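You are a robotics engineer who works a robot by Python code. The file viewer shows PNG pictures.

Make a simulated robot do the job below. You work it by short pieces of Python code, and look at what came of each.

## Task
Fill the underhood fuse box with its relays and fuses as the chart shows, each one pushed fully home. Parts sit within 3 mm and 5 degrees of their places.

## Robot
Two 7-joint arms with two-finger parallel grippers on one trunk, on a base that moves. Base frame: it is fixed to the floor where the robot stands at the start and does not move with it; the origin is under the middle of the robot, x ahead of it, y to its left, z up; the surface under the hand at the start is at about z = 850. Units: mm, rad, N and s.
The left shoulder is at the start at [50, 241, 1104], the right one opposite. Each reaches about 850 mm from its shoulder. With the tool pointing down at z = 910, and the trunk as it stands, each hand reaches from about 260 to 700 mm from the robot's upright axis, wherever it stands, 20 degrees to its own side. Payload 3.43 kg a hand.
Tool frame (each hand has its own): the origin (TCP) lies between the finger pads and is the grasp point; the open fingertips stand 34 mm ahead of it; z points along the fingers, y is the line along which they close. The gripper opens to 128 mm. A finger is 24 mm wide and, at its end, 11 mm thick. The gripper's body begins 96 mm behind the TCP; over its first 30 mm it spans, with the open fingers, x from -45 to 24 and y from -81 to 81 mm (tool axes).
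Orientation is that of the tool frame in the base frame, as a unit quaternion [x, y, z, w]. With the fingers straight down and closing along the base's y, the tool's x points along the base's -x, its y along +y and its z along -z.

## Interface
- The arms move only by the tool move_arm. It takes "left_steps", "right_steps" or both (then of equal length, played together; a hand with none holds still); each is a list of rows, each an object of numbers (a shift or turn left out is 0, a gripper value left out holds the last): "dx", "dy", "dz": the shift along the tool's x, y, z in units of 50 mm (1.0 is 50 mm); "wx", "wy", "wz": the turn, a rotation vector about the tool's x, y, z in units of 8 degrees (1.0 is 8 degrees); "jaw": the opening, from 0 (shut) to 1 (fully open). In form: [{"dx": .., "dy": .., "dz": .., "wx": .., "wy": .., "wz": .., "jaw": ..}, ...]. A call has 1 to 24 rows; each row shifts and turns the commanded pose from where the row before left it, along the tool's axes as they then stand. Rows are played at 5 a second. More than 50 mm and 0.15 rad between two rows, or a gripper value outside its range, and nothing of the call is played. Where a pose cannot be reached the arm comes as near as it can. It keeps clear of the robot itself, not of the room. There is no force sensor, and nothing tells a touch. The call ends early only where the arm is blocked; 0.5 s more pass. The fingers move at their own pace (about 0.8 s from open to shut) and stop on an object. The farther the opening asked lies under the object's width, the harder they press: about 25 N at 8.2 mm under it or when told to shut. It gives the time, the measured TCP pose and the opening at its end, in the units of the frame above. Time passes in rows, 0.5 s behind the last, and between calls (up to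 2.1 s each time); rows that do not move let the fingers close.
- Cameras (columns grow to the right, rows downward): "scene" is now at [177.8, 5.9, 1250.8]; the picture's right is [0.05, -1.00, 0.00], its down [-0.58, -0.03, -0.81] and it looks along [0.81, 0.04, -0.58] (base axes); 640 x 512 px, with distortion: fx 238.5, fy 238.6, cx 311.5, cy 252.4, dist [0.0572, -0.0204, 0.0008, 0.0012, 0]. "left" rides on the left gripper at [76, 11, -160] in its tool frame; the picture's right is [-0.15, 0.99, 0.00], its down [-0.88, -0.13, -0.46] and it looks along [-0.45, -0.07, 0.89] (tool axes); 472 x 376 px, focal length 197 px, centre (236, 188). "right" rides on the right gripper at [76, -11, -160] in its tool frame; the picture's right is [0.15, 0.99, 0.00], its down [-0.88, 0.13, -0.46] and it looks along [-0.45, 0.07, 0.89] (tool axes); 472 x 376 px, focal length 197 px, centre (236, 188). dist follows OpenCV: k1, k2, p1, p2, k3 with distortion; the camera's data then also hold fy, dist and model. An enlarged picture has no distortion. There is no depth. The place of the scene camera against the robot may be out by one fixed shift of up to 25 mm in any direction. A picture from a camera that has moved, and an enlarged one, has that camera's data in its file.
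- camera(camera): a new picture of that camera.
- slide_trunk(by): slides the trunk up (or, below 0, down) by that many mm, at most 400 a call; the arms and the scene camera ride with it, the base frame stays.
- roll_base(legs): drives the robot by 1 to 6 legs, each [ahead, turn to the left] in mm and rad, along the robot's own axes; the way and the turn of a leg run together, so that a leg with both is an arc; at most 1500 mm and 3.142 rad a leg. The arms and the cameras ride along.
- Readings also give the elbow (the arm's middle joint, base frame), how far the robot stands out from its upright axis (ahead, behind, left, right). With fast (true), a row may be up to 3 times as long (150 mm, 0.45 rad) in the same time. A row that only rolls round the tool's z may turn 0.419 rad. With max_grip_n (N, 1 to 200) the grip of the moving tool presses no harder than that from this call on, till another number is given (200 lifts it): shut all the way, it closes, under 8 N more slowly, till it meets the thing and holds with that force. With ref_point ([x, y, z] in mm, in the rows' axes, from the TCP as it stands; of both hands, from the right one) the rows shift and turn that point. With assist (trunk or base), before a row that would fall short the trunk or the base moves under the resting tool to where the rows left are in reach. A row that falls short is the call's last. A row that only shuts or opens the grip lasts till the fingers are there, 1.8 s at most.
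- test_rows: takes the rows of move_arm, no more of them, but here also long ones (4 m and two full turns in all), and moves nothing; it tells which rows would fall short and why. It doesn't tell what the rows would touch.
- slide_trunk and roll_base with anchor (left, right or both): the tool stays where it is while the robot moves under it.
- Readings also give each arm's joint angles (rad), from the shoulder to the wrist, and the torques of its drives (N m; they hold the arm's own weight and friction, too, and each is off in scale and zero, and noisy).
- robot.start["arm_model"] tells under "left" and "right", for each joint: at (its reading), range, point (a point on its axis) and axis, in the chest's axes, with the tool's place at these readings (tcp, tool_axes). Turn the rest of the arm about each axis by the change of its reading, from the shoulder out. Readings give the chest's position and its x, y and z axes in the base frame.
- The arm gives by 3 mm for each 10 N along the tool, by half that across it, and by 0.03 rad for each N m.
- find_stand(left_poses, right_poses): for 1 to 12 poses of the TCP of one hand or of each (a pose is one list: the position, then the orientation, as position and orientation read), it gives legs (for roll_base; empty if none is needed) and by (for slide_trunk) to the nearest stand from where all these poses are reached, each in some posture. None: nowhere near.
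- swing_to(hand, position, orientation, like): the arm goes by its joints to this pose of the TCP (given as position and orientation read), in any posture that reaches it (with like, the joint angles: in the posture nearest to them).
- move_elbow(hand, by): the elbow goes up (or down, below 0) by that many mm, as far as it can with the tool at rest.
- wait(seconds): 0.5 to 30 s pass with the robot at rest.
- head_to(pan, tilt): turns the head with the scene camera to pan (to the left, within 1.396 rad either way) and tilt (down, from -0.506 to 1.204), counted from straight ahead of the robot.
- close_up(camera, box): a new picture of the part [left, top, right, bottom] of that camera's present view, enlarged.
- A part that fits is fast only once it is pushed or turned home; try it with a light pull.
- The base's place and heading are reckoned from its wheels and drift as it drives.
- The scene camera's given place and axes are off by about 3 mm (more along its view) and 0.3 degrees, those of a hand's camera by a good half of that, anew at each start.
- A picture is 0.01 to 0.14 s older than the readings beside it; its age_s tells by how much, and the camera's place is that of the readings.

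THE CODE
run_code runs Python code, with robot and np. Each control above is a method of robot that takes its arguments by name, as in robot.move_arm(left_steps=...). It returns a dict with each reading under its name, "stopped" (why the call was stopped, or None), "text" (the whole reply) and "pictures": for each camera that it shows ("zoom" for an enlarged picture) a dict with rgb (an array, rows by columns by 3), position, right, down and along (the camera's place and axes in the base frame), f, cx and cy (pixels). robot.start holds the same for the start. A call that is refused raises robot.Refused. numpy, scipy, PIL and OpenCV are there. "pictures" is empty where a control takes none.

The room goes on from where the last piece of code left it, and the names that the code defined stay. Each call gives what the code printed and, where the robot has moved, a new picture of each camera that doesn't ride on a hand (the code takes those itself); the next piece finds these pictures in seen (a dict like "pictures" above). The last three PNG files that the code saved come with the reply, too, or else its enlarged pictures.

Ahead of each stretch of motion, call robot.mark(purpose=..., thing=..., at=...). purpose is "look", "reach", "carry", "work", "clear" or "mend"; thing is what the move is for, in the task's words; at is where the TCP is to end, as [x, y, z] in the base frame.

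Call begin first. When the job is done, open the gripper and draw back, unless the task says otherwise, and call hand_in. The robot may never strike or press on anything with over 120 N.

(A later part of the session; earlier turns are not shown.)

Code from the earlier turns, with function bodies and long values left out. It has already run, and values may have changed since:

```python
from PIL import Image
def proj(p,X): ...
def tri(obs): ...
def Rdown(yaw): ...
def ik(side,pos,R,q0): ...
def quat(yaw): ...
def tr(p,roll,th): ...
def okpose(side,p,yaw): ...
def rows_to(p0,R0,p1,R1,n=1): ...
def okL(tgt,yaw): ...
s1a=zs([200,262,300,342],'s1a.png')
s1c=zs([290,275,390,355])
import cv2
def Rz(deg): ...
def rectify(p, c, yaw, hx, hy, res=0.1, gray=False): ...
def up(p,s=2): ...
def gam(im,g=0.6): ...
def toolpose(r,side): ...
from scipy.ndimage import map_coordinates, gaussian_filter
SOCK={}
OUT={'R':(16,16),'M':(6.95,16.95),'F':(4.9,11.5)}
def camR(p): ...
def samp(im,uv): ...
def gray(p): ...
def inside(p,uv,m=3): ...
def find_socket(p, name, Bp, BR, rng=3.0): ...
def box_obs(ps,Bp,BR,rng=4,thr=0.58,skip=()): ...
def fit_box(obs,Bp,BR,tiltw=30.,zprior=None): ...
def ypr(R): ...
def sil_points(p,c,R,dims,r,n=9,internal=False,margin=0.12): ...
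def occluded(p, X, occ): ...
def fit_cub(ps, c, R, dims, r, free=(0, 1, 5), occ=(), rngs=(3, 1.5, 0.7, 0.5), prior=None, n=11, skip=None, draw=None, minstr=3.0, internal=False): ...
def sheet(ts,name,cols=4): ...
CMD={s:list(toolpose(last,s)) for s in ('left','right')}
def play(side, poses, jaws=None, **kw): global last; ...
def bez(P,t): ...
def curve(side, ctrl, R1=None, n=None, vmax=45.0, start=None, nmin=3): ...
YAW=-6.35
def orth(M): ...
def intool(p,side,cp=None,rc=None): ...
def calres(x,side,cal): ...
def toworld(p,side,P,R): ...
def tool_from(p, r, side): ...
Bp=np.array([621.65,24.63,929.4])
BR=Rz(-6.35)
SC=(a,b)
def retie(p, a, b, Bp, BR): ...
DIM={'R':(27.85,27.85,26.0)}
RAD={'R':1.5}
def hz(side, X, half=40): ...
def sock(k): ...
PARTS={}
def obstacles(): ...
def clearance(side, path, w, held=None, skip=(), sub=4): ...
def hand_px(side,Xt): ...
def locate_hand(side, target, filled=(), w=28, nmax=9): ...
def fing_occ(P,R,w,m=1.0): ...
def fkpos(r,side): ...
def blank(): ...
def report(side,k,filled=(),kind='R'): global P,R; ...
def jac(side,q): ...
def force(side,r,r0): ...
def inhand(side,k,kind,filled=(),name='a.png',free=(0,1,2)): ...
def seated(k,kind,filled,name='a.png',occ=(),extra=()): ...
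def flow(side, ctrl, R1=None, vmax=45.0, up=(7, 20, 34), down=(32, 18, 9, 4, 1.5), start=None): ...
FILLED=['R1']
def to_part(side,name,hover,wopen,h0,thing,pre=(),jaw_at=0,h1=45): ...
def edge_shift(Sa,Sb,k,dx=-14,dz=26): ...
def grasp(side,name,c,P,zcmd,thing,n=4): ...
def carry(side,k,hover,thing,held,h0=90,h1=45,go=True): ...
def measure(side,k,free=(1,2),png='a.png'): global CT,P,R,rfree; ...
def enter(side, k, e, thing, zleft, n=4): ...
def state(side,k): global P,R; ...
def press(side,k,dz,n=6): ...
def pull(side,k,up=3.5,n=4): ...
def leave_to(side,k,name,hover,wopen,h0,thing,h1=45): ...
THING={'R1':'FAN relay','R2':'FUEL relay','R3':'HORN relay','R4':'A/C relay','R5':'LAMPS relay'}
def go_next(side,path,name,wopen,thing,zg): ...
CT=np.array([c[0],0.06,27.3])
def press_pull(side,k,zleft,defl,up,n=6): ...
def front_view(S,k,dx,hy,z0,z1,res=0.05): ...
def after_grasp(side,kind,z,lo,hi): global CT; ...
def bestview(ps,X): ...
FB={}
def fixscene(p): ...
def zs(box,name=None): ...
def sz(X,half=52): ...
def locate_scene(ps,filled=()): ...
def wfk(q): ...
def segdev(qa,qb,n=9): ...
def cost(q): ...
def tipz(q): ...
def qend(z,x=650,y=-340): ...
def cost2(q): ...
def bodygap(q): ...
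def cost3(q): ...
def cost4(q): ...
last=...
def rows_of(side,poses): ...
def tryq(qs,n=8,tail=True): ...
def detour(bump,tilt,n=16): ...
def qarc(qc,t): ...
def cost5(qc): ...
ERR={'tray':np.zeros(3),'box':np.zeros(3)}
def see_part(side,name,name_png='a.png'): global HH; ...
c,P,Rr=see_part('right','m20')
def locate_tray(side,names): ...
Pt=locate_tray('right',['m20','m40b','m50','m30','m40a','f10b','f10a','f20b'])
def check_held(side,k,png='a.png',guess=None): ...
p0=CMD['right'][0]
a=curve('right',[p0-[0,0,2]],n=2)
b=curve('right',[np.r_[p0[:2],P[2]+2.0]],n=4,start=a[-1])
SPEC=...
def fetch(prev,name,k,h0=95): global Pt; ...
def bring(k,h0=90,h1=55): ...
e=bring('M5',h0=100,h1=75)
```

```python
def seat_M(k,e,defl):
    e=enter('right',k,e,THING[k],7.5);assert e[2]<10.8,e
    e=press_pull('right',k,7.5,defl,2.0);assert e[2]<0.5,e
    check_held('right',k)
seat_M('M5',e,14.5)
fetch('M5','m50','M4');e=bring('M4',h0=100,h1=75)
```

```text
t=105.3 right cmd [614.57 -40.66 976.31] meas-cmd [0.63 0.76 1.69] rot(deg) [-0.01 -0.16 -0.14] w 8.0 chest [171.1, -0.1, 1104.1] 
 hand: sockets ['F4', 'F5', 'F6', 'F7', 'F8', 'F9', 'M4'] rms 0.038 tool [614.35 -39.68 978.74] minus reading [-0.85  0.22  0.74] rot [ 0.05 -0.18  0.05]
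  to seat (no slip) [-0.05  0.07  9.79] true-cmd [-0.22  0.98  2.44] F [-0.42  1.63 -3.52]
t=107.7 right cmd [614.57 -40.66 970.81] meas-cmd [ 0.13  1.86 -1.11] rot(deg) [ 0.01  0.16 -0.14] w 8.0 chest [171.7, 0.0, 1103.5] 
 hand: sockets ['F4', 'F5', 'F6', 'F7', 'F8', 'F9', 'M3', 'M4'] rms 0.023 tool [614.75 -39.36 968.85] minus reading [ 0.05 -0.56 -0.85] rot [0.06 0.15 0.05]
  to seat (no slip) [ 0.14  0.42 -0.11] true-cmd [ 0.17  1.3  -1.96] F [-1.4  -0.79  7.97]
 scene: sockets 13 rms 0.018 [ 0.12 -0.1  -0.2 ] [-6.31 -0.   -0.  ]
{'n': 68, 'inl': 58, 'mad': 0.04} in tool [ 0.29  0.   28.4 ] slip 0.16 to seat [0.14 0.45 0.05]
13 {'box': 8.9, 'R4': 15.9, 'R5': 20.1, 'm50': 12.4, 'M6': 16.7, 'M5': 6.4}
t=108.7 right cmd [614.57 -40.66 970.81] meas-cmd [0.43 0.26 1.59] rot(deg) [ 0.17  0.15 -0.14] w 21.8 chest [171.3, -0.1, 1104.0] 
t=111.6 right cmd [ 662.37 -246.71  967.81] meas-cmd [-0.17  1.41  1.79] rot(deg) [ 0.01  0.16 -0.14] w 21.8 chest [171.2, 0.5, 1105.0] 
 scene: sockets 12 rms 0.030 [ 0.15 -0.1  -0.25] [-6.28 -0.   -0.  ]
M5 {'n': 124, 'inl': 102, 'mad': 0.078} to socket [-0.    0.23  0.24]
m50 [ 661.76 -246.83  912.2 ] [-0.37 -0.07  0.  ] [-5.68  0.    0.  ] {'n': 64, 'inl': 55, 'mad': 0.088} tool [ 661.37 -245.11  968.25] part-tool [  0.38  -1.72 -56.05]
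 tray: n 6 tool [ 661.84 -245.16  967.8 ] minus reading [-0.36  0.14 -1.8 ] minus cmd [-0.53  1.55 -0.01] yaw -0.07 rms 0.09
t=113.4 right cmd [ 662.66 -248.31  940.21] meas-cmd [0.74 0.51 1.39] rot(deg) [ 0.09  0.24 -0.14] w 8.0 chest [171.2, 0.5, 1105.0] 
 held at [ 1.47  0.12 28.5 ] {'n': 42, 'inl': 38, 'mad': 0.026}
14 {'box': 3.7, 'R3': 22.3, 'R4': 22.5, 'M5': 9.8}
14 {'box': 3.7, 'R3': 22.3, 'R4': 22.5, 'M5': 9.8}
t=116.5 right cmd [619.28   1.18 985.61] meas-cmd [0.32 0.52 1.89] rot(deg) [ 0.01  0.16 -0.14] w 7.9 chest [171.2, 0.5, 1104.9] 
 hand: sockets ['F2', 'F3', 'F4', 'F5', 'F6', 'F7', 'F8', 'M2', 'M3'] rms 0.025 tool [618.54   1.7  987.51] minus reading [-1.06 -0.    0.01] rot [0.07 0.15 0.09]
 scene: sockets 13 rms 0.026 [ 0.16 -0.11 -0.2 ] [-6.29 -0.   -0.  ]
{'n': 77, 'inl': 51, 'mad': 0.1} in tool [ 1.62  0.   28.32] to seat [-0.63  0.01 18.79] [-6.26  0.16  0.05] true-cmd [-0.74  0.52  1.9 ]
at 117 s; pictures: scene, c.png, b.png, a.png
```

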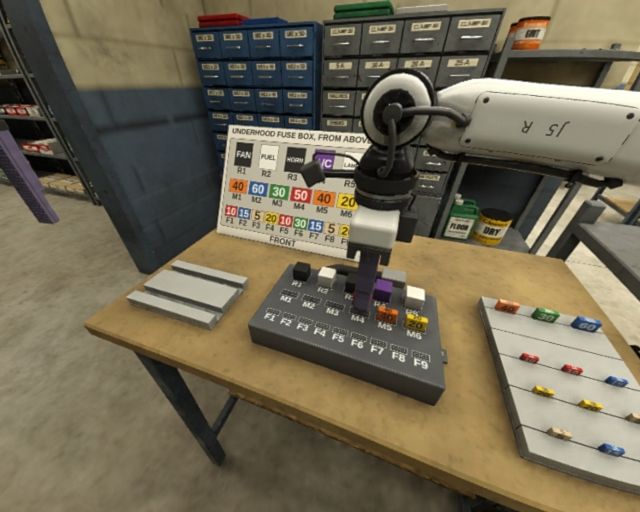

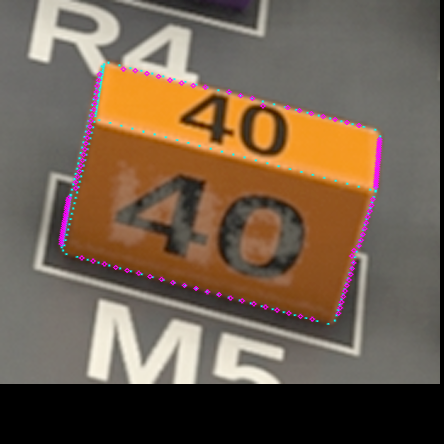

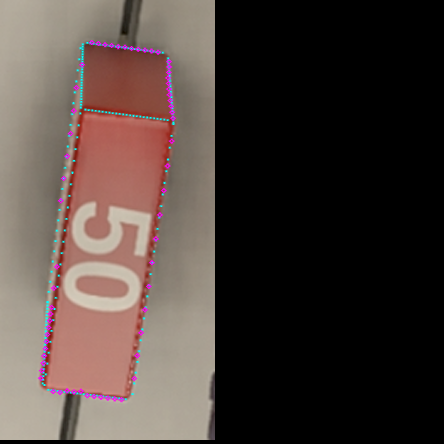

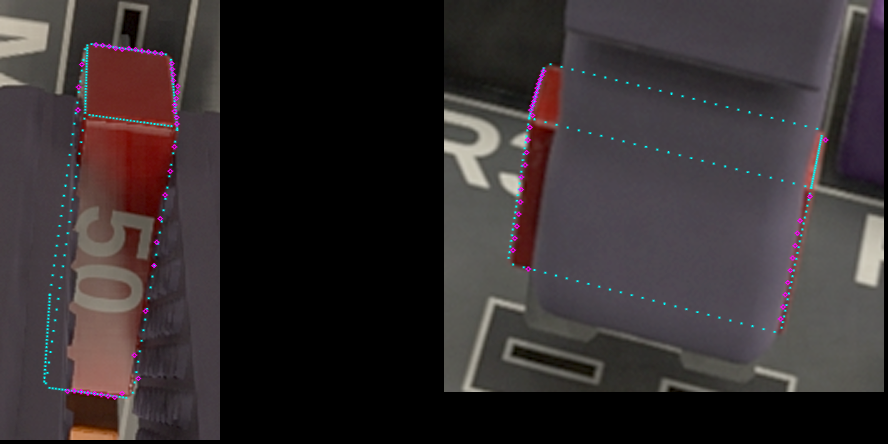

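```python
seat_M('M4',e,14.5)
fetch('M4','m30','M3');e=bring('M3',h0=105,h1=80)
```

```text
t=117.6 right cmd [619.91   1.1  974.32] meas-cmd [1.69 1.2  2.88] rot(deg) [ 0.01  0.16 -0.14] w 7.9 chest [170.8, 0.5, 1105.5] 
 hand: sockets ['F2', 'F3', 'F4', 'F5', 'F6', 'F7', 'F8', 'M2', 'M3'] rms 0.026 tool [619.38   2.05 977.65] minus reading [-2.22 -0.25  0.45] rot [0.07 0.15 0.06]
  to seat (no slip) [0.16 0.45 8.93] true-cmd [-0.53  0.95  3.33] F [ 0.49  1.6  -4.68]
t=120.1 right cmd [619.91   1.1  968.82] meas-cmd [-0.11  0.4  -0.62] rot(deg) [ 0.09  0.24 -0.14] w 7.9 chest [171.3, 0.6, 1105.1] 
 hand: sockets ['F2', 'F3', 'F4', 'F5', 'F6', 'F7', 'F8', 'M2', 'M3'] rms 0.025 tool [619.44   2.07 968.76] minus reading [-0.36  0.57  0.56] rot [0.13 0.23 0.11]
  to seat (no slip) [0.18 0.51 0.04] true-cmd [-0.47  0.98 -0.06] F [-0.43  0.64  2.5 ]
 scene: sockets 13 rms 0.028 [ 0.12 -0.11 -0.22] [-6.29 -0.   -0.  ]
{'n': 81, 'inl': 76, 'mad': 0.084} in tool [ 1.29  0.   28.94] slip -0.62 to seat [ 0.17  0.18 -0.58]
15 {'box': 7.0, 'R3': 15.2, 'R4': 15.4, 'm30': 12.4, 'M5': 15.5, 'M4': 5.7}
t=120.9 right cmd [619.91   1.1  968.82] meas-cmd [-0.41  2.7   1.58] rot(deg) [ 0.09  0.24 -0.14] w 21.7 chest [171.2, 0.5, 1105.4] 
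t=124.1 right cmd [ 706.12 -307.75  968.01] meas-cmd [0.08 1.25 2.19] rot(deg) [ 0.09  0.24 -0.14] w 21.7 chest [172.5, 0.4, 1103.0] 
 scene: sockets 12 rms 0.030 [-0.01 -0.17 -0.01] [-6.28  0.   -0.  ]
M4 {'n': 124, 'inl': 97, 'mad': 0.063} to socket [-0.    0.14  0.2 ]
m30 [ 705.8  -306.23  912.2 ] [0.07 0.78 0.  ] [-5.58  0.    0.  ] {'n': 59, 'inl': 48, 'mad': 0.064} tool [ 705.93 -306.48  968.48] part-tool [ -0.12   0.26 -56.28]
 tray: n 6 tool [ 705.82 -306.91  969.37] minus reading [-0.38 -0.41 -0.83] minus cmd [-0.3   0.84  1.36] yaw 0.10 rms 0.05
t=125.8 right cmd [ 706.04 -307.85  939.52] meas-cmd [-0.44  1.75  0.78] rot(deg) [ 0.09  0.24 -0.14] w 7.8 chest [172.6, 0.4, 1103.0] 
 held at [-0.54  0.23 28.5 ] {'n': 41, 'inl': 36, 'mad': 0.03}
16 {'box': 2.7, 'R2': 22.5, 'R3': 22.0, 'M4': 11.1}
16 {'box': 2.7, 'R2': 22.5, 'R3': 22.0, 'M4': 11.1}
t=129.5 right cmd [624.6   45.97 984.64] meas-cmd [1.8  1.33 0.56] rot(deg) [ 0.09  0.24 -0.14] w 7.7 chest [172.6, 0.5, 1103.9] 
 hand: sockets ['F1', 'F2', 'F3', 'F4', 'F5', 'F6', 'F7', 'M1', 'M2'] rms 0.017 tool [626.11  46.93 985.03] minus reading [-0.29 -0.37 -0.17] rot [0.14 0.23 0.08]
 scene: sockets 12 rms 0.010 [-0.05 -0.09 -0.09] [-6.32  0.   -0.  ]
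{'n': 64, 'inl': 56, 'mad': 0.061} in tool [-0.18  0.   27.65] to seat [ 1.85  1.02 16.98] [-6.27  0.24  0.11] true-cmd [1.51 0.96 0.38]
at 129 s; pictures: scene, c.png, b.png, a.png
```

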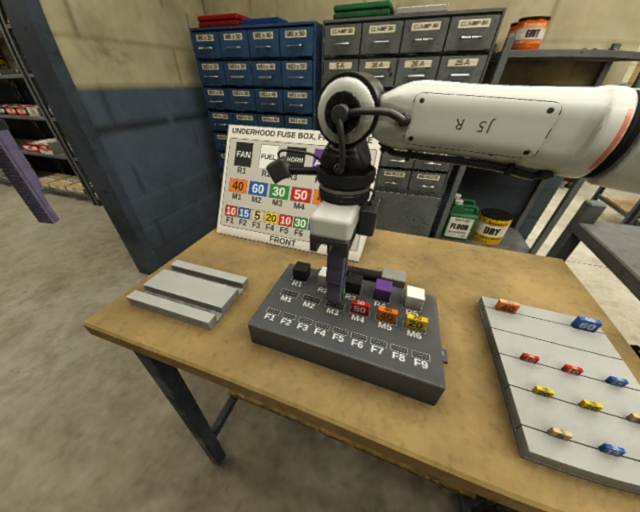

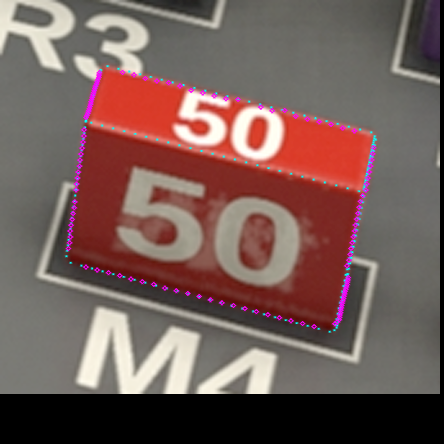

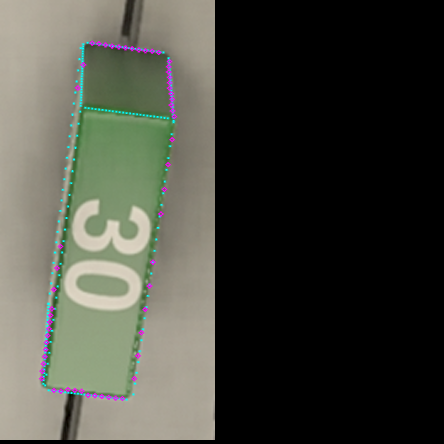

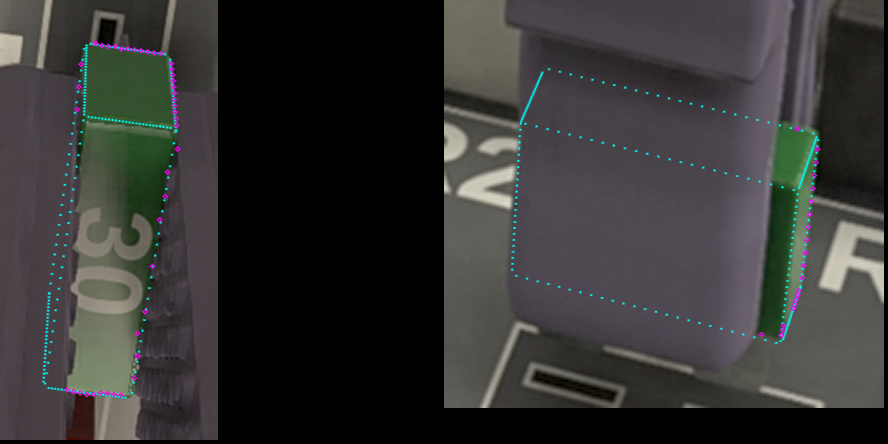

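```python
def press_pull(side,k,e,defl,up,n=6):
    p0=CMD[side][0];zs_=P[2]-e[2]
    a=curve(side,[np.r_[p0[:2],zs_-defl]],n=n);b=curve(side,[np.r_[p0[:2],zs_+up]],n=4,start=a[-1])
    play(side,a+[a[-1]]+b);return state(side,k)
def seat_M(k,e,defl):
    e=enter('right',k,e,THING[k],7.5);assert e[2]<10.8,e
    e=press_pull('right',k,e,defl,2.5);assert e[2]<0.5,e
    check_held('right',k)
def nudge(k,e,dz,gain=(1,1)):
    p0=CMD['right'][0];tgt=p0-BR@np.array([e[0]*gain[0],e[1]*gain[1],dz])
    play('right',curve('right',[np.r_[tgt[:2],p0[2]-0.3*dz],tgt],n=2));return state('right',k)
e=nudge('M3',e,3.0,(0.7,1));blank()
```

```text
t=130.1 right cmd [623.2   45.1  981.64] meas-cmd [2.2  1.5  1.26] rot(deg) [0.09 0.24 0.11] w 7.7 chest [172.6, 0.5, 1103.9] 
 hand: sockets ['F1', 'F2', 'F3', 'F4', 'F5', 'F6', 'M1', 'M2'] rms 0.013 tool [624.04  46.93 982.99] minus reading [-1.36  0.33  0.09] rot [0.11 0.23 0.15]
  to seat (no slip) [-0.21  0.78 14.94] true-cmd [0.84 1.83 1.34] F [ 0.09 -1.55 -0.17]
at 130 s; pictures: scene, a.png
```

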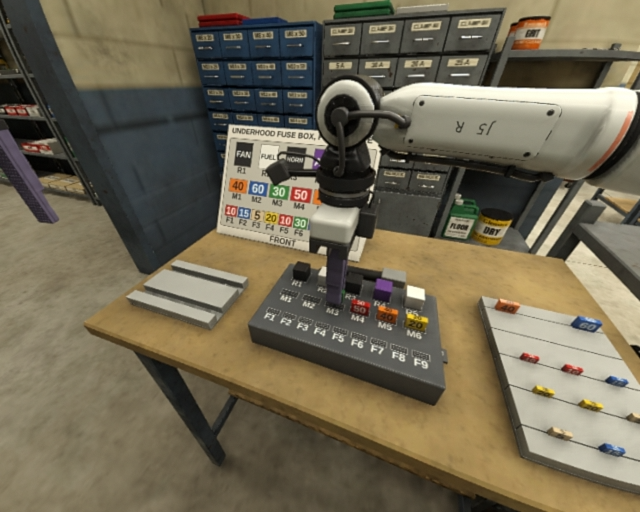

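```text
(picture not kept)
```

```python
seat_M('M3',np.array([-0.4,0.4,e[2]]),15.5)
ERR['box']=np.array([0.1,1.0,0.6])
fetch('M3','m60','M2');e=bring('M2',h0=105,h1=85)
```

```text
t=131.2 right cmd [623.55  44.65 974.2 ] meas-cmd [1.25 1.75 2.9 ] rot(deg) [ 0.17  0.15 -0.14] w 7.7 chest [172.4, 0.5, 1104.0] 
 hand: sockets ['F1', 'F2', 'F3', 'F4', 'F5', 'F6', 'M1', 'M2'] rms 0.012 tool [624.25  45.81 977.04] minus reading [-0.55 -0.59 -0.06] rot [0.18 0.15 0.1 ]
  to seat (no slip) [ 0.17 -0.27  9.  ] true-cmd [0.7  1.15 2.84] F [-0.12  0.06 -4.17]
t=133.6 right cmd [623.55  44.65 970.55] meas-cmd [ 1.25  1.05 -2.65] rot(deg) [ 0.18  0.31 -0.14] w 7.7 chest [173.5, 0.2, 1102.8] 
 hand: sockets ['F1', 'F2', 'F3', 'F4', 'F5', 'F6', 'M1', 'M2'] rms 0.013 tool [624.36  46.21 967.42] minus reading [-0.44  0.51 -0.48] rot [0.18 0.31 0.1 ]
  to seat (no slip) [ 0.15  0.13 -0.62] true-cmd [ 0.81  1.55 -3.12] F [-2.73 -3.15 13.17]
 scene: sockets 12 rms 0.012 [ 0.1  -0.1  -0.09] [-6.32  0.   -0.  ]
{'n': 64, 'inl': 59, 'mad': 0.057} in tool [-0.14 -0.   27.53] slip 0.12 to seat [ 0.15  0.17 -0.5 ]
17 {'box': 8.8, 'R2': 17.4, 'R3': 16.4, 'm60': 11.9, 'M4': 16.4, 'M3': 6.3}
t=135.0 right cmd [623.55  44.65 970.55] meas-cmd [0.85 1.75 2.35] rot(deg) [ 0.18  0.31 -0.14] w 21.8 chest [171.6, 0.1, 1104.2] 
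t=139.0 right cmd [ 699.99 -362.46  967.43] meas-cmd [0.91 1.46 1.07] rot(deg) [0.   0.   0.03] w 21.8 chest [172.5, 1.1, 1103.0] 
 scene: sockets 11 rms 0.007 [-0.01 -0.13 -0.09] [-6.31  0.   -0.  ]
M3 {'n': 120, 'inl': 110, 'mad': 0.058} to socket [ 0.   -0.03  1.06]
m60 [ 699.85 -361.7   912.2 ] [ 0.2  -0.04  0.  ] [-5.69  0.    0.  ] {'n': 63, 'inl': 51, 'mad': 0.088} tool [ 700.6  -360.75  968.38] part-tool [ -0.75  -0.95 -56.18]
 tray: n 6 tool [ 700.44 -360.75  968.13] minus reading [-0.46  0.25 -0.37] minus cmd [0.44 1.71 0.7 ] yaw 0.11 rms 0.06
t=140.8 right cmd [ 699.21 -363.38  939.85] meas-cmd [-0.61  2.48  1.65] rot(deg) [-0.08  0.09  0.03] w 8.1 chest [170.8, 0.7, 1106.5] 
 held at [ 1.18  0.16 28.5 ] {'n': 43, 'inl': 36, 'mad': 0.028}
18 {'box': 3.4, 'R2': 22.6, 'M3': 8.9}
18 {'box': 3.4, 'R2': 22.6, 'M3': 8.9}
t=144.8 right cmd [628.55  86.56 985.3 ] meas-cmd [-0.95  1.04  1.8 ] rot(deg) [-0.08  0.09  0.03] w 8.0 chest [171.3, 0.7, 1102.5] 
 hand: sockets ['F1', 'F2', 'F3', 'F4', 'F5', 'M1'] rms 0.018 tool [627.45  87.47 986.61] minus reading [-0.15 -0.13 -0.49] rot [-0.06  0.08  0.13]
 scene: sockets 12 rms 0.034 [ 0.02 -0.07 -0.04] [-6.31  0.   -0.  ]
{'n': 64, 'inl': 56, 'mad': 0.064} in tool [ 1.09  0.   28.91] to seat [-1.22 -0.35 17.29] [-6.22  0.07 -0.07] true-cmd [-1.1   0.91  1.31]
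at 145 s; pictures: scene, c.png, b.png, a.png
```

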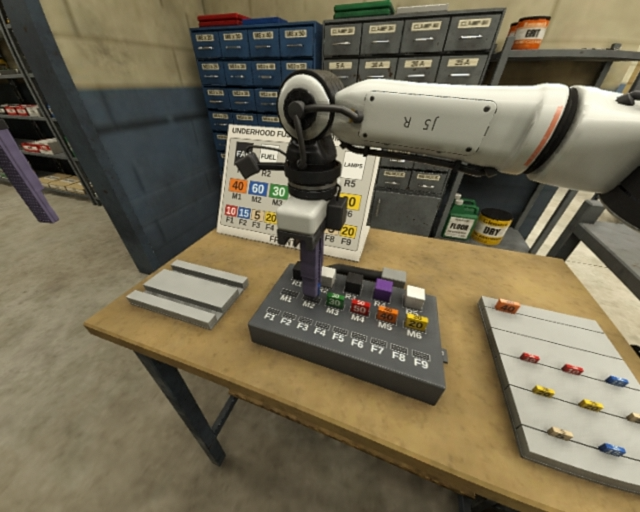

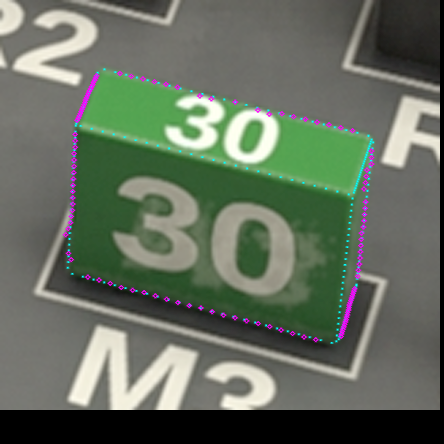

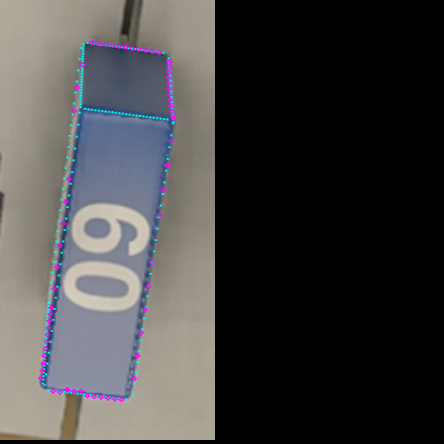

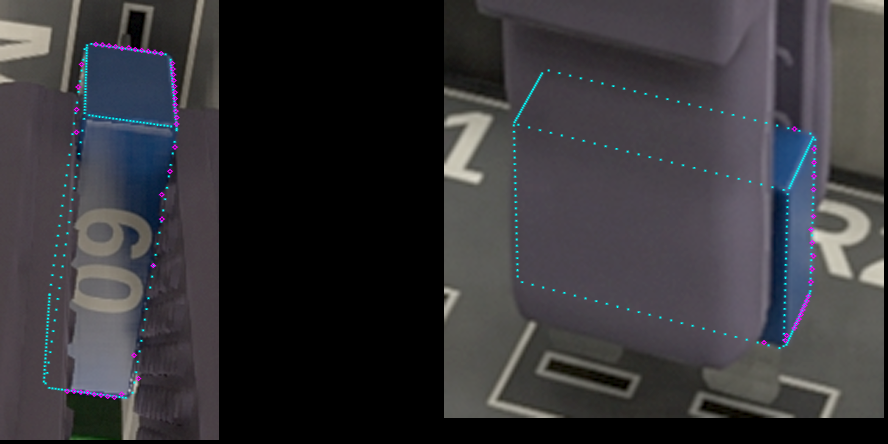

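```python
def heights(keys,png='a.png'):
    Ss=locate_scene([sz(sock(k)+[0,0,8]) for k in keys]+[sz(sock('M3')+[-25,0,0])],FILLED);ims=[];dr=[]
    for S,k in zip(Ss,keys):
        d=DIM[k[0]];im=gam(front_view(S,k,-d[0]/2,d[1]/2+3,-6,d[2]+10,0.07),0.6).copy()
        for z in (0,d[2]): im[int((d[2]+10-z)/0.07),::6]=(0,255,255)
        ims.append(im)
        c,Rr,_,info=fit_cub([S],sock(k)+[0,0,d[2]/2],BR,d,RAD[k[0]],free=(1,2),rngs=(1.5,0.9,0.6,0.5),n=21)
        c2,Rr2,_,info2=fit_cub([S],c,BR,d,RAD[k[0]],free=(1,2,3,4,5),rngs=(0.6,0.5),n=21)
        print(k,info,BR.T@(c-sock(k))-[0,0,d[2]/2],'| with tilt',BR.T@(c2-sock(k))-[0,0,d[2]/2],ypr(BR.T@Rr2))
    h=max(i.shape[0] for i in ims);Image.fromarray(np.hstack([np.pad(i,((h-i.shape[0],0),(0,4),(0,0))) for i in ims])).save(png)
heights(['M3','M4','M5','M6'])
```

```text
scene: sockets 19 rms 0.039 [ 0.06 -0.05 -0.12] [-6.3 -0.  -0. ]
M3 {'n': 121, 'inl': 108, 'mad': 0.055} [ 0.   -0.05  0.95] | with tilt [ 0.   -0.03  0.81] [ 0.37 -0.76 -0.05]
M4 {'n': 124, 'inl': 105, 'mad': 0.051} [-0.    0.2   0.21] | with tilt [0.   0.18 0.03] [-0.09 -1.61 -0.19]
M5 {'n': 124, 'inl': 98, 'mad': 0.092} [-0.    0.29  0.28] | with tilt [-0.    0.3   0.24] [ 0.55 -0.22  0.16]
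M6 {'n': 113, 'inl': 96, 'mad': 0.023} [0.   0.31 0.09] | with tilt [0.   0.31 0.08] [ 0.24  0.06 -0.01]
at 145 s; pictures: none, as the robot has not moved
```

View /workdir/runs/start0/a.png

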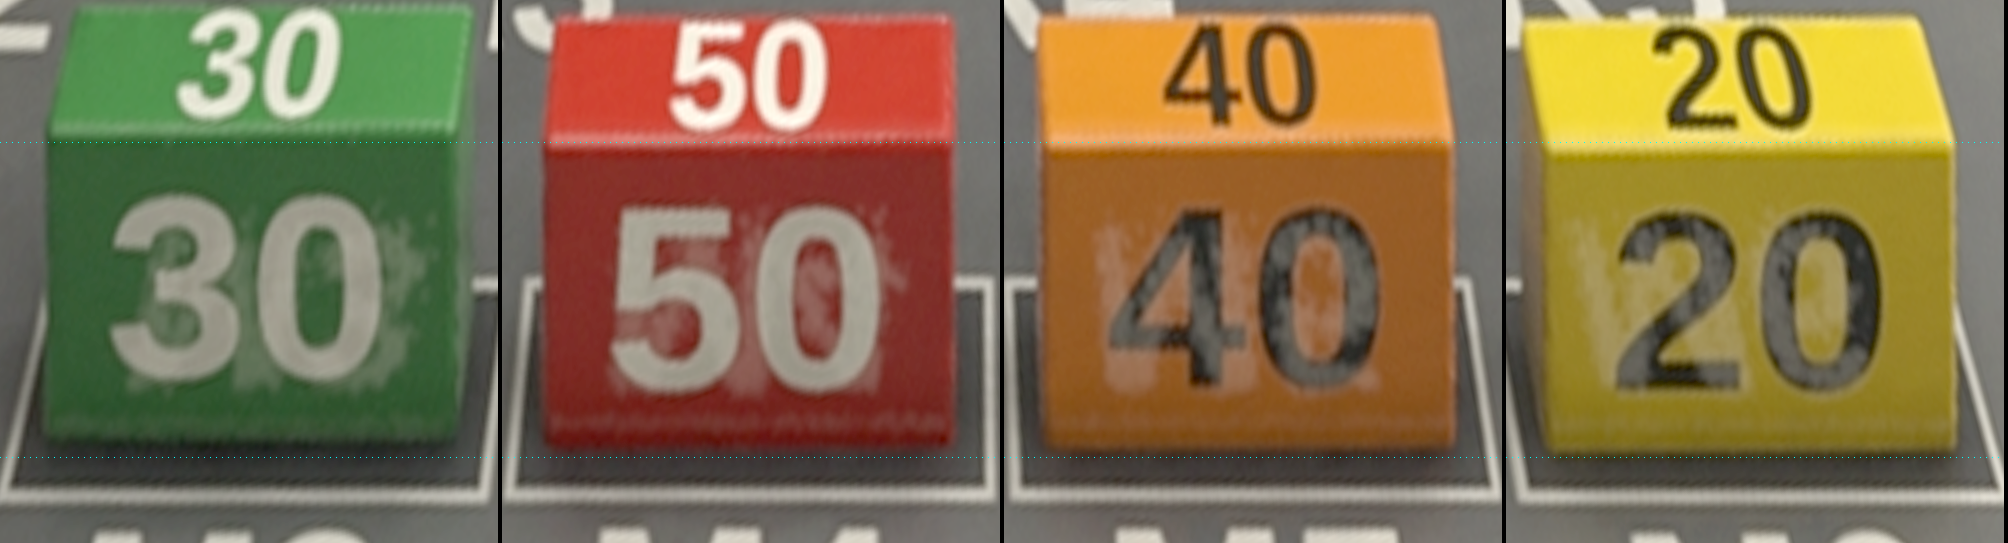

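```python
def seat_M(k,e,defl):
    e=enter('right',k,e,THING[k],7.5);assert e[2]<10.8,e
    e=press_pull('right',k,e,defl,0.9);assert e[2]<0.5,e
    check_held('right',k)
robot.mark(purpose='carry',thing=THING['M2'],at=list(map(float,sock('M2')+[0,0,40])))
e=nudge('M2',e,3.0,(0.8,1))
assert np.abs(e[:2]).max()<0.9
seat_M('M2',e*[0.7,0.7,1],15.5)
```

```text
t=145.4 right cmd [629.56  86.8  982.3 ] meas-cmd [0.74 2.   2.8 ] rot(deg) [-0.08  0.09  0.11] w 8.0 chest [171.3, 0.7, 1102.5] 
 hand: sockets ['F1', 'F2', 'F3', 'F4', 'F5', 'M1'] rms 0.014 tool [629.17  87.66 983.75] minus reading [-1.13 -1.14 -1.35] rot [-0.07  0.08  0.14]
  to seat (no slip) [ 0.46  0.03 14.44] true-cmd [-0.4   0.86  1.45] F [0.29 1.19 0.18]
t=146.5 right cmd [629.24  86.81 975.36] meas-cmd [-0.24  1.89  3.14] rot(deg) [-0.09 -0.08 -0.14] w 8.0 chest [171.1, 0.5, 1102.6] 
 hand: sockets ['F1', 'F2', 'F3', 'F4', 'F5', 'M1'] rms 0.015 tool [628.64  87.95 978.89] minus reading [-0.36 -0.75  0.39] rot [-0.08 -0.08  0.1 ]
  to seat (no slip) [-0.01  0.26  9.57] true-cmd [-0.6   1.14  3.53] F [ 1.23  3.31 -4.43]
t=149.1 right cmd [629.24  86.81 970.21] meas-cmd [ 0.96  1.79 -2.21] rot(deg) [-0.07  0.25 -0.14] w 8.0 chest [171.7, 0.9, 1102.3] 
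 hand: sockets ['F1', 'F2', 'F3', 'F4', 'F5'] rms 0.039 tool [628.98  87.91 969.14] minus reading [-1.22 -0.69  1.14] rot [-0.07  0.25  0.14]
  to seat (no slip) [ 0.16  0.24 -0.17] true-cmd [-0.26  1.09 -1.07] F [ 0.06 -0.21  8.3 ]
 scene: sockets 12 rms 0.034 [ 0.06 -0.14 -0.02] [-6.32  0.   -0.  ]
{'n': 65, 'inl': 60, 'mad': 0.047} in tool [ 1.11 -0.   28.98] slip -0.07 to seat [ 0.16  0.26 -0.24]
at 149 s; pictures: scene, a.png
```

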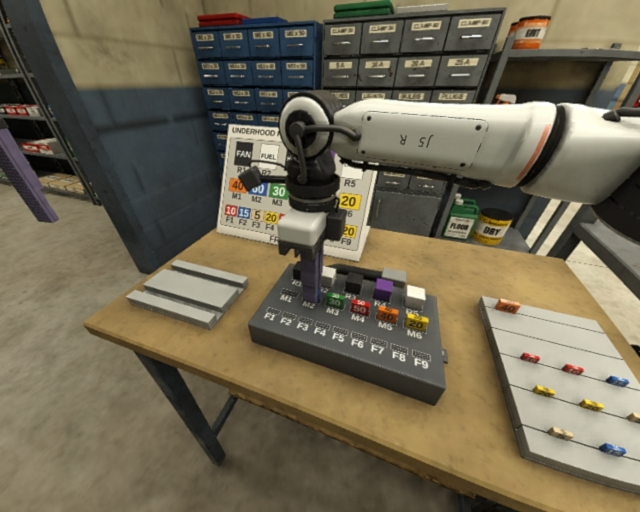

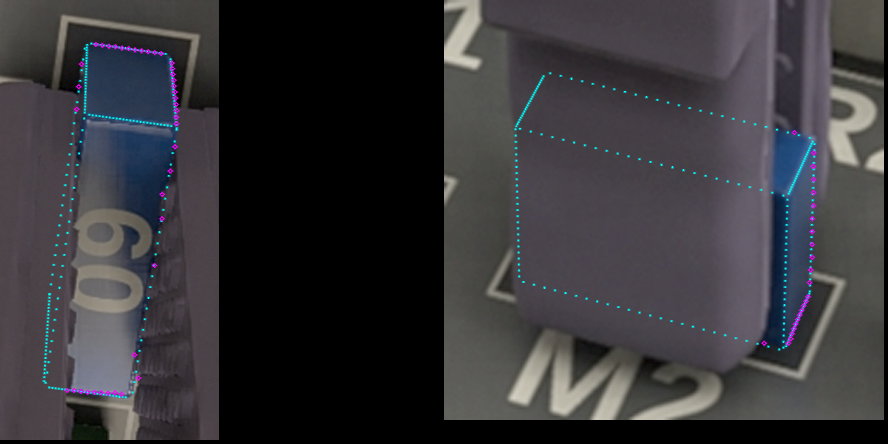

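```python
PARTS['M2']=(sock('M2')+[0,0,11],'M');FILLED.append('M2')
robot.mark(purpose='clear',thing=THING['M2'],at=list(map(float,CMD['right'][0]+[0,0,25])))
play('right',[tuple(CMD['right'])],[20])
p0=CMD['right'][0];tgt=np.r_[sock('M3')[:2],991.5]-[0.2,1.0,0.8]
path=flow('right',[p0+[0,0,30],p0+[0,0,40],tgt+[0,0,16],tgt+[0,0,10],tgt],up=(7,18,20),down=(20,12,5,2))
print(np.array([p for p,_ in path]),clearance('right',path[:3],20),clearance('right',path,20))
robot.mark(purpose='mend',thing=THING['M3'],at=list(map(float,sock('M3')+[0,0,56])))
r=play('right',path,[None]*3+[0]+[None]*(len(path)-4));rfree=r
P,R=locate_hand('right','M3',FILLED,w=0);print(BR.T@(P-sock('M3')))
Sb=seated('M3','M',FILLED,name='b.png',occ=fing_occ(P,R,0,1));S=seated('M2','M',FILLED,name='a.png')
```

```text
t=150.1 right cmd [629.24  86.81 970.21] meas-cmd [0.46 0.69 3.59] rot(deg) [0.   0.   0.03] w 19.9 chest [171.3, 0.7, 1102.6] 
[[ 629.24   86.78  976.45]
 [ 628.95   84.59  992.26]
 [ 627.28   71.68 1003.33]
 [ 625.02   54.2  1002.91]
 [ 623.94   45.87  996.83]
 [ 623.83   45.02  992.48]
 [ 623.83   45.    990.7 ]] {'box': 8.4, 'R1': 22.5, 'R2': 16.4, 'M3': 14.2, 'M2': 4.9} {'box': 8.4, 'R1': 22.5, 'R2': 16.4, 'R3': 17.2, 'M4': 17.3, 'M3': 7.6, 'M2': 4.9}
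t=152.0 right cmd [623.83  45.   990.7 ] meas-cmd [1.17 1.5  2.3 ] rot(deg) [0.   0.   0.03] w 0.0 chest [171.3, 0.7, 1102.6] 
 hand: sockets ['F1', 'F2', 'F3', 'F4', 'F5', 'F6', 'F7', 'M1'] rms 0.016 tool [623.82  46.55 992.24] minus reading [-1.18  0.05 -0.76] rot [ 0.03 -0.01  0.2 ]
[-0.27  0.53 62.84]
 scene: sockets 9 rms 0.006 [-0.03 -0.13 -0.03] [-6.3 -0.  -0. ]
M3 {'n': 77, 'inl': 73, 'mad': 0.03} to socket [ 0.   -0.05  0.99]
 scene: sockets 11 rms 0.015 [-0.   -0.15 -0.06] [-6.31  0.   -0.  ]
M2 {'n': 122, 'inl': 116, 'mad': 0.052} to socket [0.   0.05 0.14]
at 152 s; pictures: scene, b.png, a.png
```

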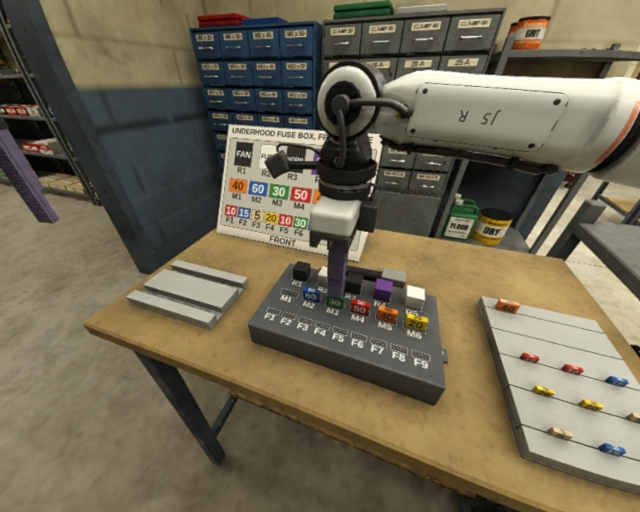

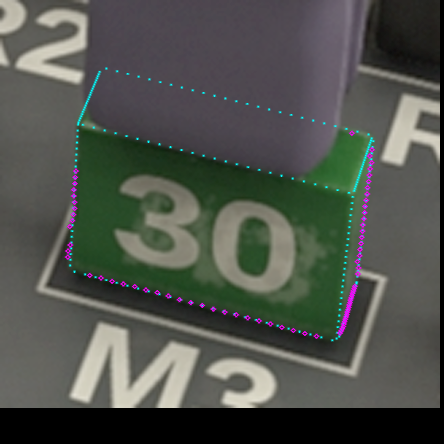

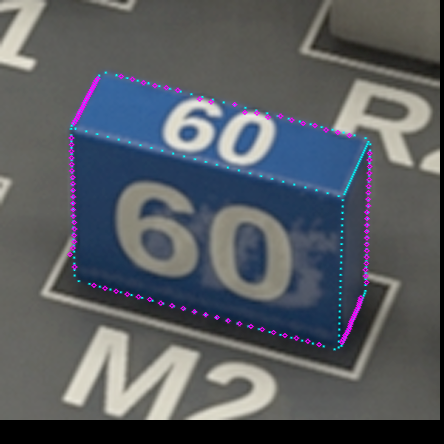

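```python
p0=CMD['right'][0]
r=play('right',curve('right',[np.r_[p0[:2]+[0.2,-0.3],968.5]],n=6));print('F',force('right',r,rfree))
P,R=locate_hand('right','M3',FILLED,w=0);print(BR.T@(P-sock('M3')))
Sb=seated('M3','M',FILLED,name='b.png',occ=fing_occ(P,R,0,1))
```

```text
t=153.3 right cmd [624.03  44.7  968.5 ] meas-cmd [ 0.07  2.2  16.4 ] rot(deg) [ 0.38 -0.43  0.03] w 0.0 chest [169.5, -0.7, 1104.3] 
F [  3.2    3.98 -31.82]
 hand: sockets ['F1', 'F2', 'F3', 'F4', 'F5', 'F6', 'F7', 'M1'] rms 0.017 tool [623.37  46.58 985.41] minus reading [-0.73 -0.32  0.51] rot [ 0.4  -0.43  0.24]
[-0.72  0.5  56.01]
 scene: sockets 9 rms 0.006 [-0.01 -0.19 -0.09] [-6.31 -0.   -0.  ]
M3 {'n': 44, 'inl': 40, 'mad': 0.062} to socket [ 0.    1.24 -8.73]
at 153 s; pictures: scene, b.png
```

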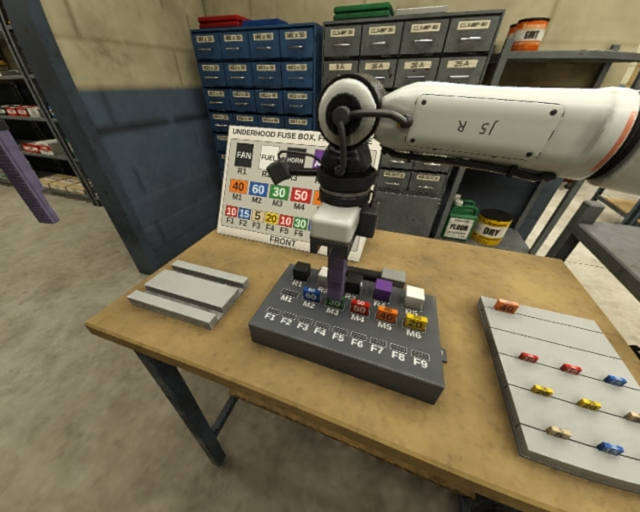

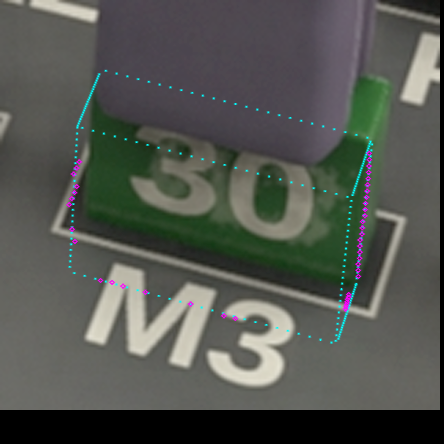

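```python
def fetch(prev,name,k,h0=95,release=True):
    global Pt
    sp=SPEC[k[0]];side='right'
    if release:
        path=leave_to(side,prev,name,sp['top']+34+11,sp['w'],h0,THING[k],h1=55)
        t=play(side,path,test=True);assert 'every row' in t,t
        play(side,[tuple(CMD[side])],[SPEC[prev[0]]['w']])
    else:
        path,_=to_part(side,name,sp['top']+34+11,sp['w'],h0,THING[k],h1=55);cl=clearance(side,path[2:],sp['w'],skip=(prev,)) if False else None
        t=play(side,path,test=True);assert 'every row' in t,t
        keep=CMD[side];CMD[side]=list(path[1]);cl=clearance(side,path[2:],sp['w']);CMD[side]=keep;print(cl);assert min(cl.values())>4
    zg=PARTS[name][0][2]+sp['zt']
    robot.mark(purpose='reach',thing=THING[k],at=list(map(float,np.r_[PARTS[name][0][:2],zg])))
    r=play(side,path,[None]*4+[sp['w']]+[None]*(len(path)-5));assert not r['stopped']
    seated(prev,prev[0],FILLED,name='c.png')
    c,P,Rr=see_part(side,name,'b.png');c0=PARTS[name][0]
    others=sorted([n for n in PARTS if n in FB],key=lambda n:np.linalg.norm(PARTS[n][0]-c0))
    P0,R0=toolpose(last,side);cam=toworld(dict(f=197.1,cx=236.,cy=188.),side,P0,R0)
    others=[n for n in others if (lambda uv:40<uv[0]<430 and 35<uv[1]<205)(proj(cam,PARTS[n][0])[0])][:6]
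    if len(others)>=4: Pt=locate_tray(side,others)
    else: Pt=np.r_[P[:2]-(c-c0)[:2],P[2]]
    err=Pt-CMD[side][0];assert np.abs(err).max()<3.2 and np.linalg.norm((c-P)[:2]-(c0-Pt)[:2])<1.2,(err,c-P,c0-Pt)
    ERR['tray']=0.6*ERR['tray']+0.4*err
    Pe=CMD[side][0]+0.6*err+0.4*ERR['tray']
    r=grasp(side,name,c0,Pe,zg-(0.5*err[2]+0.5),THING[k])
    return after_grasp(side,k[0],sp['zt'],sp['lo'],sp['hi'])
ERR['box']=np.array([-0.5,1.0,1.3])
fetch('M3','m40a','M1',h0=100,release=False);e=bring('M1',h0=110,h1=90)
```

```text
{'R2': 20.4, 'R3': 19.3, 'm40a': 12.1, 'M4': 22.0, 'M3': 16.6, 'M2': 24.9}
t=156.6 right cmd [ 711.77 -253.55  967.46] meas-cmd [0.03 1.85 1.64] rot(deg) [ 0.16 -0.01  0.19] w 22.0 chest [171.3, 1.1, 1103.5] 
 scene: sockets 9 rms 0.005 [ 0.01 -0.14 -0.04] [-6.3  0.  -0. ]
M3 {'n': 117, 'inl': 99, 'mad': 0.057} to socket [-0.   -0.02  0.06]
m40a [ 711.29 -252.24  912.2 ] [-0.54  0.06  0.  ] [-6.33  0.    0.  ] {'n': 59, 'inl': 52, 'mad': 0.047} tool [ 711.29 -251.99  968.14] part-tool [ -0.01  -0.25 -55.94]
 tray: n 6 tool [ 711.85 -252.08  967.81] minus reading [ 0.05 -0.38 -1.29] minus cmd [0.08 1.47 0.35] yaw 0.17 rms 0.07
t=158.3 right cmd [ 711.76 -253.71  940.03] meas-cmd [1.94 1.41 1.27] rot(deg) [ 0.16 -0.01  0.03] w 8.1 chest [171.2, 1.1, 1103.5] 
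 held at [ 0.82  0.16 28.5 ] {'n': 44, 'inl': 39, 'mad': 0.057}
17 {'box': 2.7, 'R1': 22.0, 'M2': 10.1}
17 {'box': 2.7, 'R1': 22.0, 'M2': 10.1}
t=162.1 right cmd [633.95 129.65 984.6 ] meas-cmd [0.65 0.25 1.6 ] rot(deg) [ 0.08 -0.09  0.19] w 8.0 chest [171.2, 1.1, 1103.4] 
 hand: sockets ['F1', 'F2', 'F3', 'F4'] rms 0.003 tool [633.49 129.84 985.38] minus reading [-1.11 -0.06 -0.82] rot [ 0.08 -0.09  0.25]
 scene: sockets 9 rms 0.017 [-0.03 -0.14  0.  ] [-6.32  0.    0.  ]
{'n': 70, 'inl': 60, 'mad': 0.1} in tool [ 0.95 -0.   28.13] to seat [ 0.17 -0.64 16.84] [-6.1  -0.08  0.09] true-cmd [-0.45  0.18  0.78]
at 162 s; pictures: scene, c.png, b.png, a.png
```

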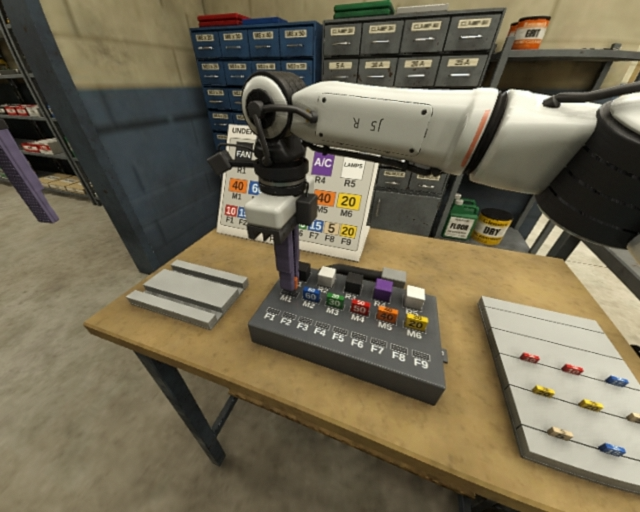

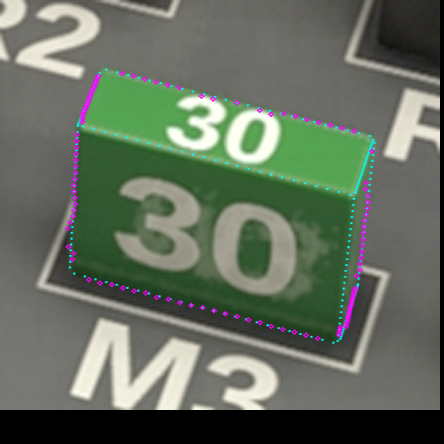

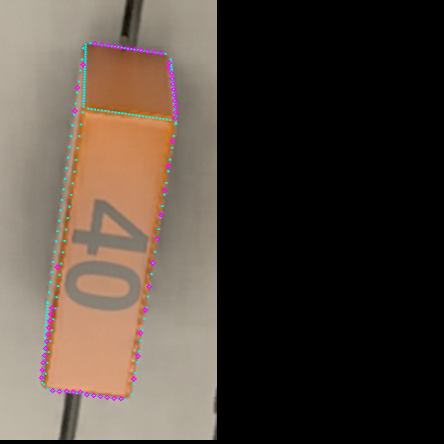

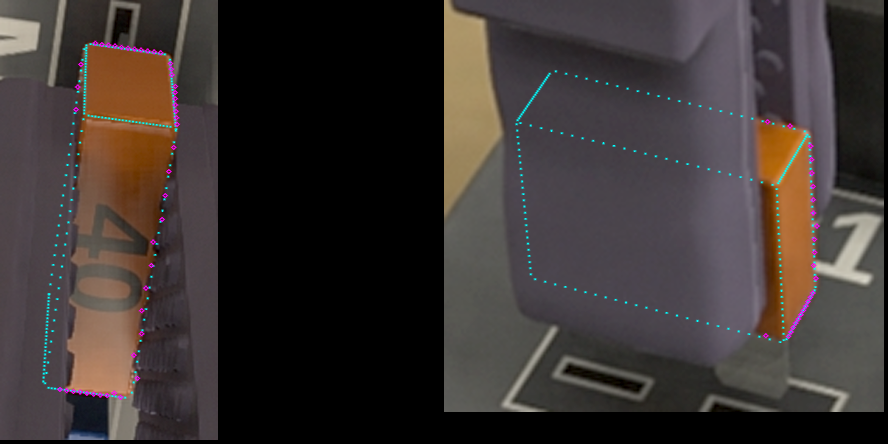

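```python
ref=[retie(p,*SC,Bp,BR) for p in (s1a,s1c)]
LAB={}
for k in SOCK:
    if k[0]=='R':continue
    off=np.array([-14.6 if k[0]=='M' else -12.3,0,0]);c=SOCK[k]+off;hx,hy=6.3,(12 if k[0]=='M' else 10.5)
    p=bestview(ref,Bp+BR@c);cor=proj(p,(np.array([[hx,hy,0],[hx,-hy,0],[-hx,hy,0],[-hx,-hy,0]])+c)@BR.T+Bp)
    if not inside(p,cor,3).all(): print('skip',k);continue
    f=find_socket(p,k,Bp,BR,2);T=rectify(p,Bp+BR@(c+f[2]),YAW,hx,hy,0.1,gray=True);LAB[k]=(c,hx,hy,T)
Image.fromarray(np.hstack([np.clip(v[3],0,255).astype(np.uint8) for v in list(LAB.values())[::2]])).save('b.png')
for k,v in LAB.items(): SOCK['L'+k]=v[0]
def find_label(p,k,Bp,BR,rng=3.0):
    c,hx,hy,T=LAB[k];cor=(np.array([[hx,hy,0],[hx,-hy,0],[-hx,hy,0],[-hx,-hy,0]])+c)@BR.T+Bp
    if ((cor-p['position'])@p['along']).min()<10 or not inside(p,proj(p,cor),4).all(): return None
    I=rectify(p,Bp+BR@c,ypr(BR)[0],hx+rng,hy+rng,0.1,gray=True)
    hp=lambda a:(gaussian_filter(a,2)-gaussian_filter(a,15)).astype(np.float32)
    C=cv2.matchTemplate(hp(I),hp(T),cv2.TM_CCOEFF_NORMED);i,j=np.unravel_index(C.argmax(),C.shape)
    if i in(0,C.shape[0]-1) or j in (0,C.shape[1]-1): return None
    di=0.5*(C[i-1,j]-C[i+1,j])/(C[i-1,j]-2*C[i,j]+C[i+1,j]);dj=0.5*(C[i,j-1]-C[i,j+1])/(C[i,j-1]-2*C[i,j]+C[i,j+1])
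    off=np.array([rng-(i+di)*0.1,rng-(j+dj)*0.1,0]);sc=float(C[i,j])
    return (proj(p,(c+off)@BR.T+Bp)[0],sc,off) if sc>0.88 else None
_fs=find_socket
def find_socket(p,name,Bp,BR,rng=3.0):
    return find_label(p,name[1:],Bp,BR,rng) if name[0]=='L' else _fs(p,name,Bp,BR,rng)
OUT['L']=(6.3,11)
P,R=locate_hand('right','M1',FILLED,w=8,nmax=12);e2=BR.T@(P+R@CT-sock('M1'))-[0,0,11];print(e2)
S=locate_scene([sz(sock('M1')+[-10,-10,5]),sz(sock('M3')+[-25,0,0])],FILLED)
```

```text
Traceback (most recent call last):
  File "code85", line 9, in <module>
    f=find_socket(p,k,Bp,BR,2);T=rectify(p,Bp+BR@(c+f[2]),YAW,hx,hy,0.1,gray=True);LAB[k]=(c,hx,hy,T)
                                                    ~^^^
TypeError: 'NoneType' object is not subscriptable
at 162 s; pictures: none, as the robot has not moved
```

```python
LAB={}
for k in list(SOCK):
    if k[0] in 'RL':continue
    off=np.array([-14.6 if k[0]=='M' else -12.3,0,0]);c=SOCK[k]+off;hx,hy=6.3,(12 if k[0]=='M' else 10.5)
    for p in ref:
        cor=proj(p,(np.array([[hx,hy,0],[hx,-hy,0],[-hx,hy,0],[-hx,-hy,0]])+c)@BR.T+Bp)
        if not inside(p,cor,3).all(): continue
        f=find_socket(p,k,Bp,BR,2);o=f[2] if f else np.zeros(3)
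        LAB[k]=(c,hx,hy,rectify(p,Bp+BR@(c+o),YAW,hx,hy,0.1,gray=True));break
print(list(LAB))
Image.fromarray(np.hstack([np.clip(v[3],0,255).astype(np.uint8) for v in list(LAB.values())[::2]])).save('b.png')
for k,v in LAB.items(): SOCK['L'+k]=v[0]
def find_label(p,k,Bp,BR,rng=3.0):
    c,hx,hy,T=LAB[k];cor=(np.array([[hx,hy,0],[hx,-hy,0],[-hx,hy,0],[-hx,-hy,0]])+c)@BR.T+Bp
    if ((cor-p['position'])@p['along']).min()<10 or not inside(p,proj(p,cor),4).all(): return None
    I=rectify(p,Bp+BR@c,ypr(BR)[0],hx+rng,hy+rng,0.1,gray=True)
    hp=lambda a:(gaussian_filter(a,2)-gaussian_filter(a,15)).astype(np.float32)
    C=cv2.matchTemplate(hp(I),hp(T),cv2.TM_CCOEFF_NORMED);i,j=np.unravel_index(C.argmax(),C.shape)
    if i in(0,C.shape[0]-1) or j in (0,C.shape[1]-1): return None
    di=0.5*(C[i-1,j]-C[i+1,j])/(C[i-1,j]-2*C[i,j]+C[i+1,j]);dj=0.5*(C[i,j-1]-C[i,j+1])/(C[i,j-1]-2*C[i,j]+C[i,j+1])
    off=np.array([rng-(i+di)*0.1,rng-(j+dj)*0.1,0]);sc=float(C[i,j])
    return (proj(p,(c+off)@BR.T+Bp)[0],sc,off) if sc>0.88 else None
_fs=find_socket
def find_socket(p,name,Bp,BR,rng=3.0):
    return find_label(p,name[1:],Bp,BR,rng) if name[0]=='L' else _fs(p,name,Bp,BR,rng)
OUT['L']=(6.3,11)
P,R=locate_hand('right','M1',FILLED,w=8,nmax=12);e2=BR.T@(P+R@CT-sock('M1'))-[0,0,11];print(e2)
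S=locate_scene([sz(sock('M1')+[-10,-10,5]),sz(sock('M3')+[-25,0,0])],FILLED)
```

```text
['M1', 'M2', 'M3', 'M4', 'M5', 'M6', 'F1', 'F2', 'F3', 'F4', 'F5', 'F6', 'F7', 'F8', 'F9']
 hand: sockets ['F1', 'F2', 'F3', 'F4', 'LF1', 'LF2', 'LF3', 'LF4'] rms 0.009 tool [633.49 129.82 985.34] minus reading [-1.11 -0.08 -0.86] rot [ 0.08 -0.09  0.24]
[ 0.16 -0.66 16.81]
 scene: sockets 23 rms 0.020 [-0.05 -0.14  0.02] [-6.32 -0.    0.  ]
at 162 s; pictures: b.png
```

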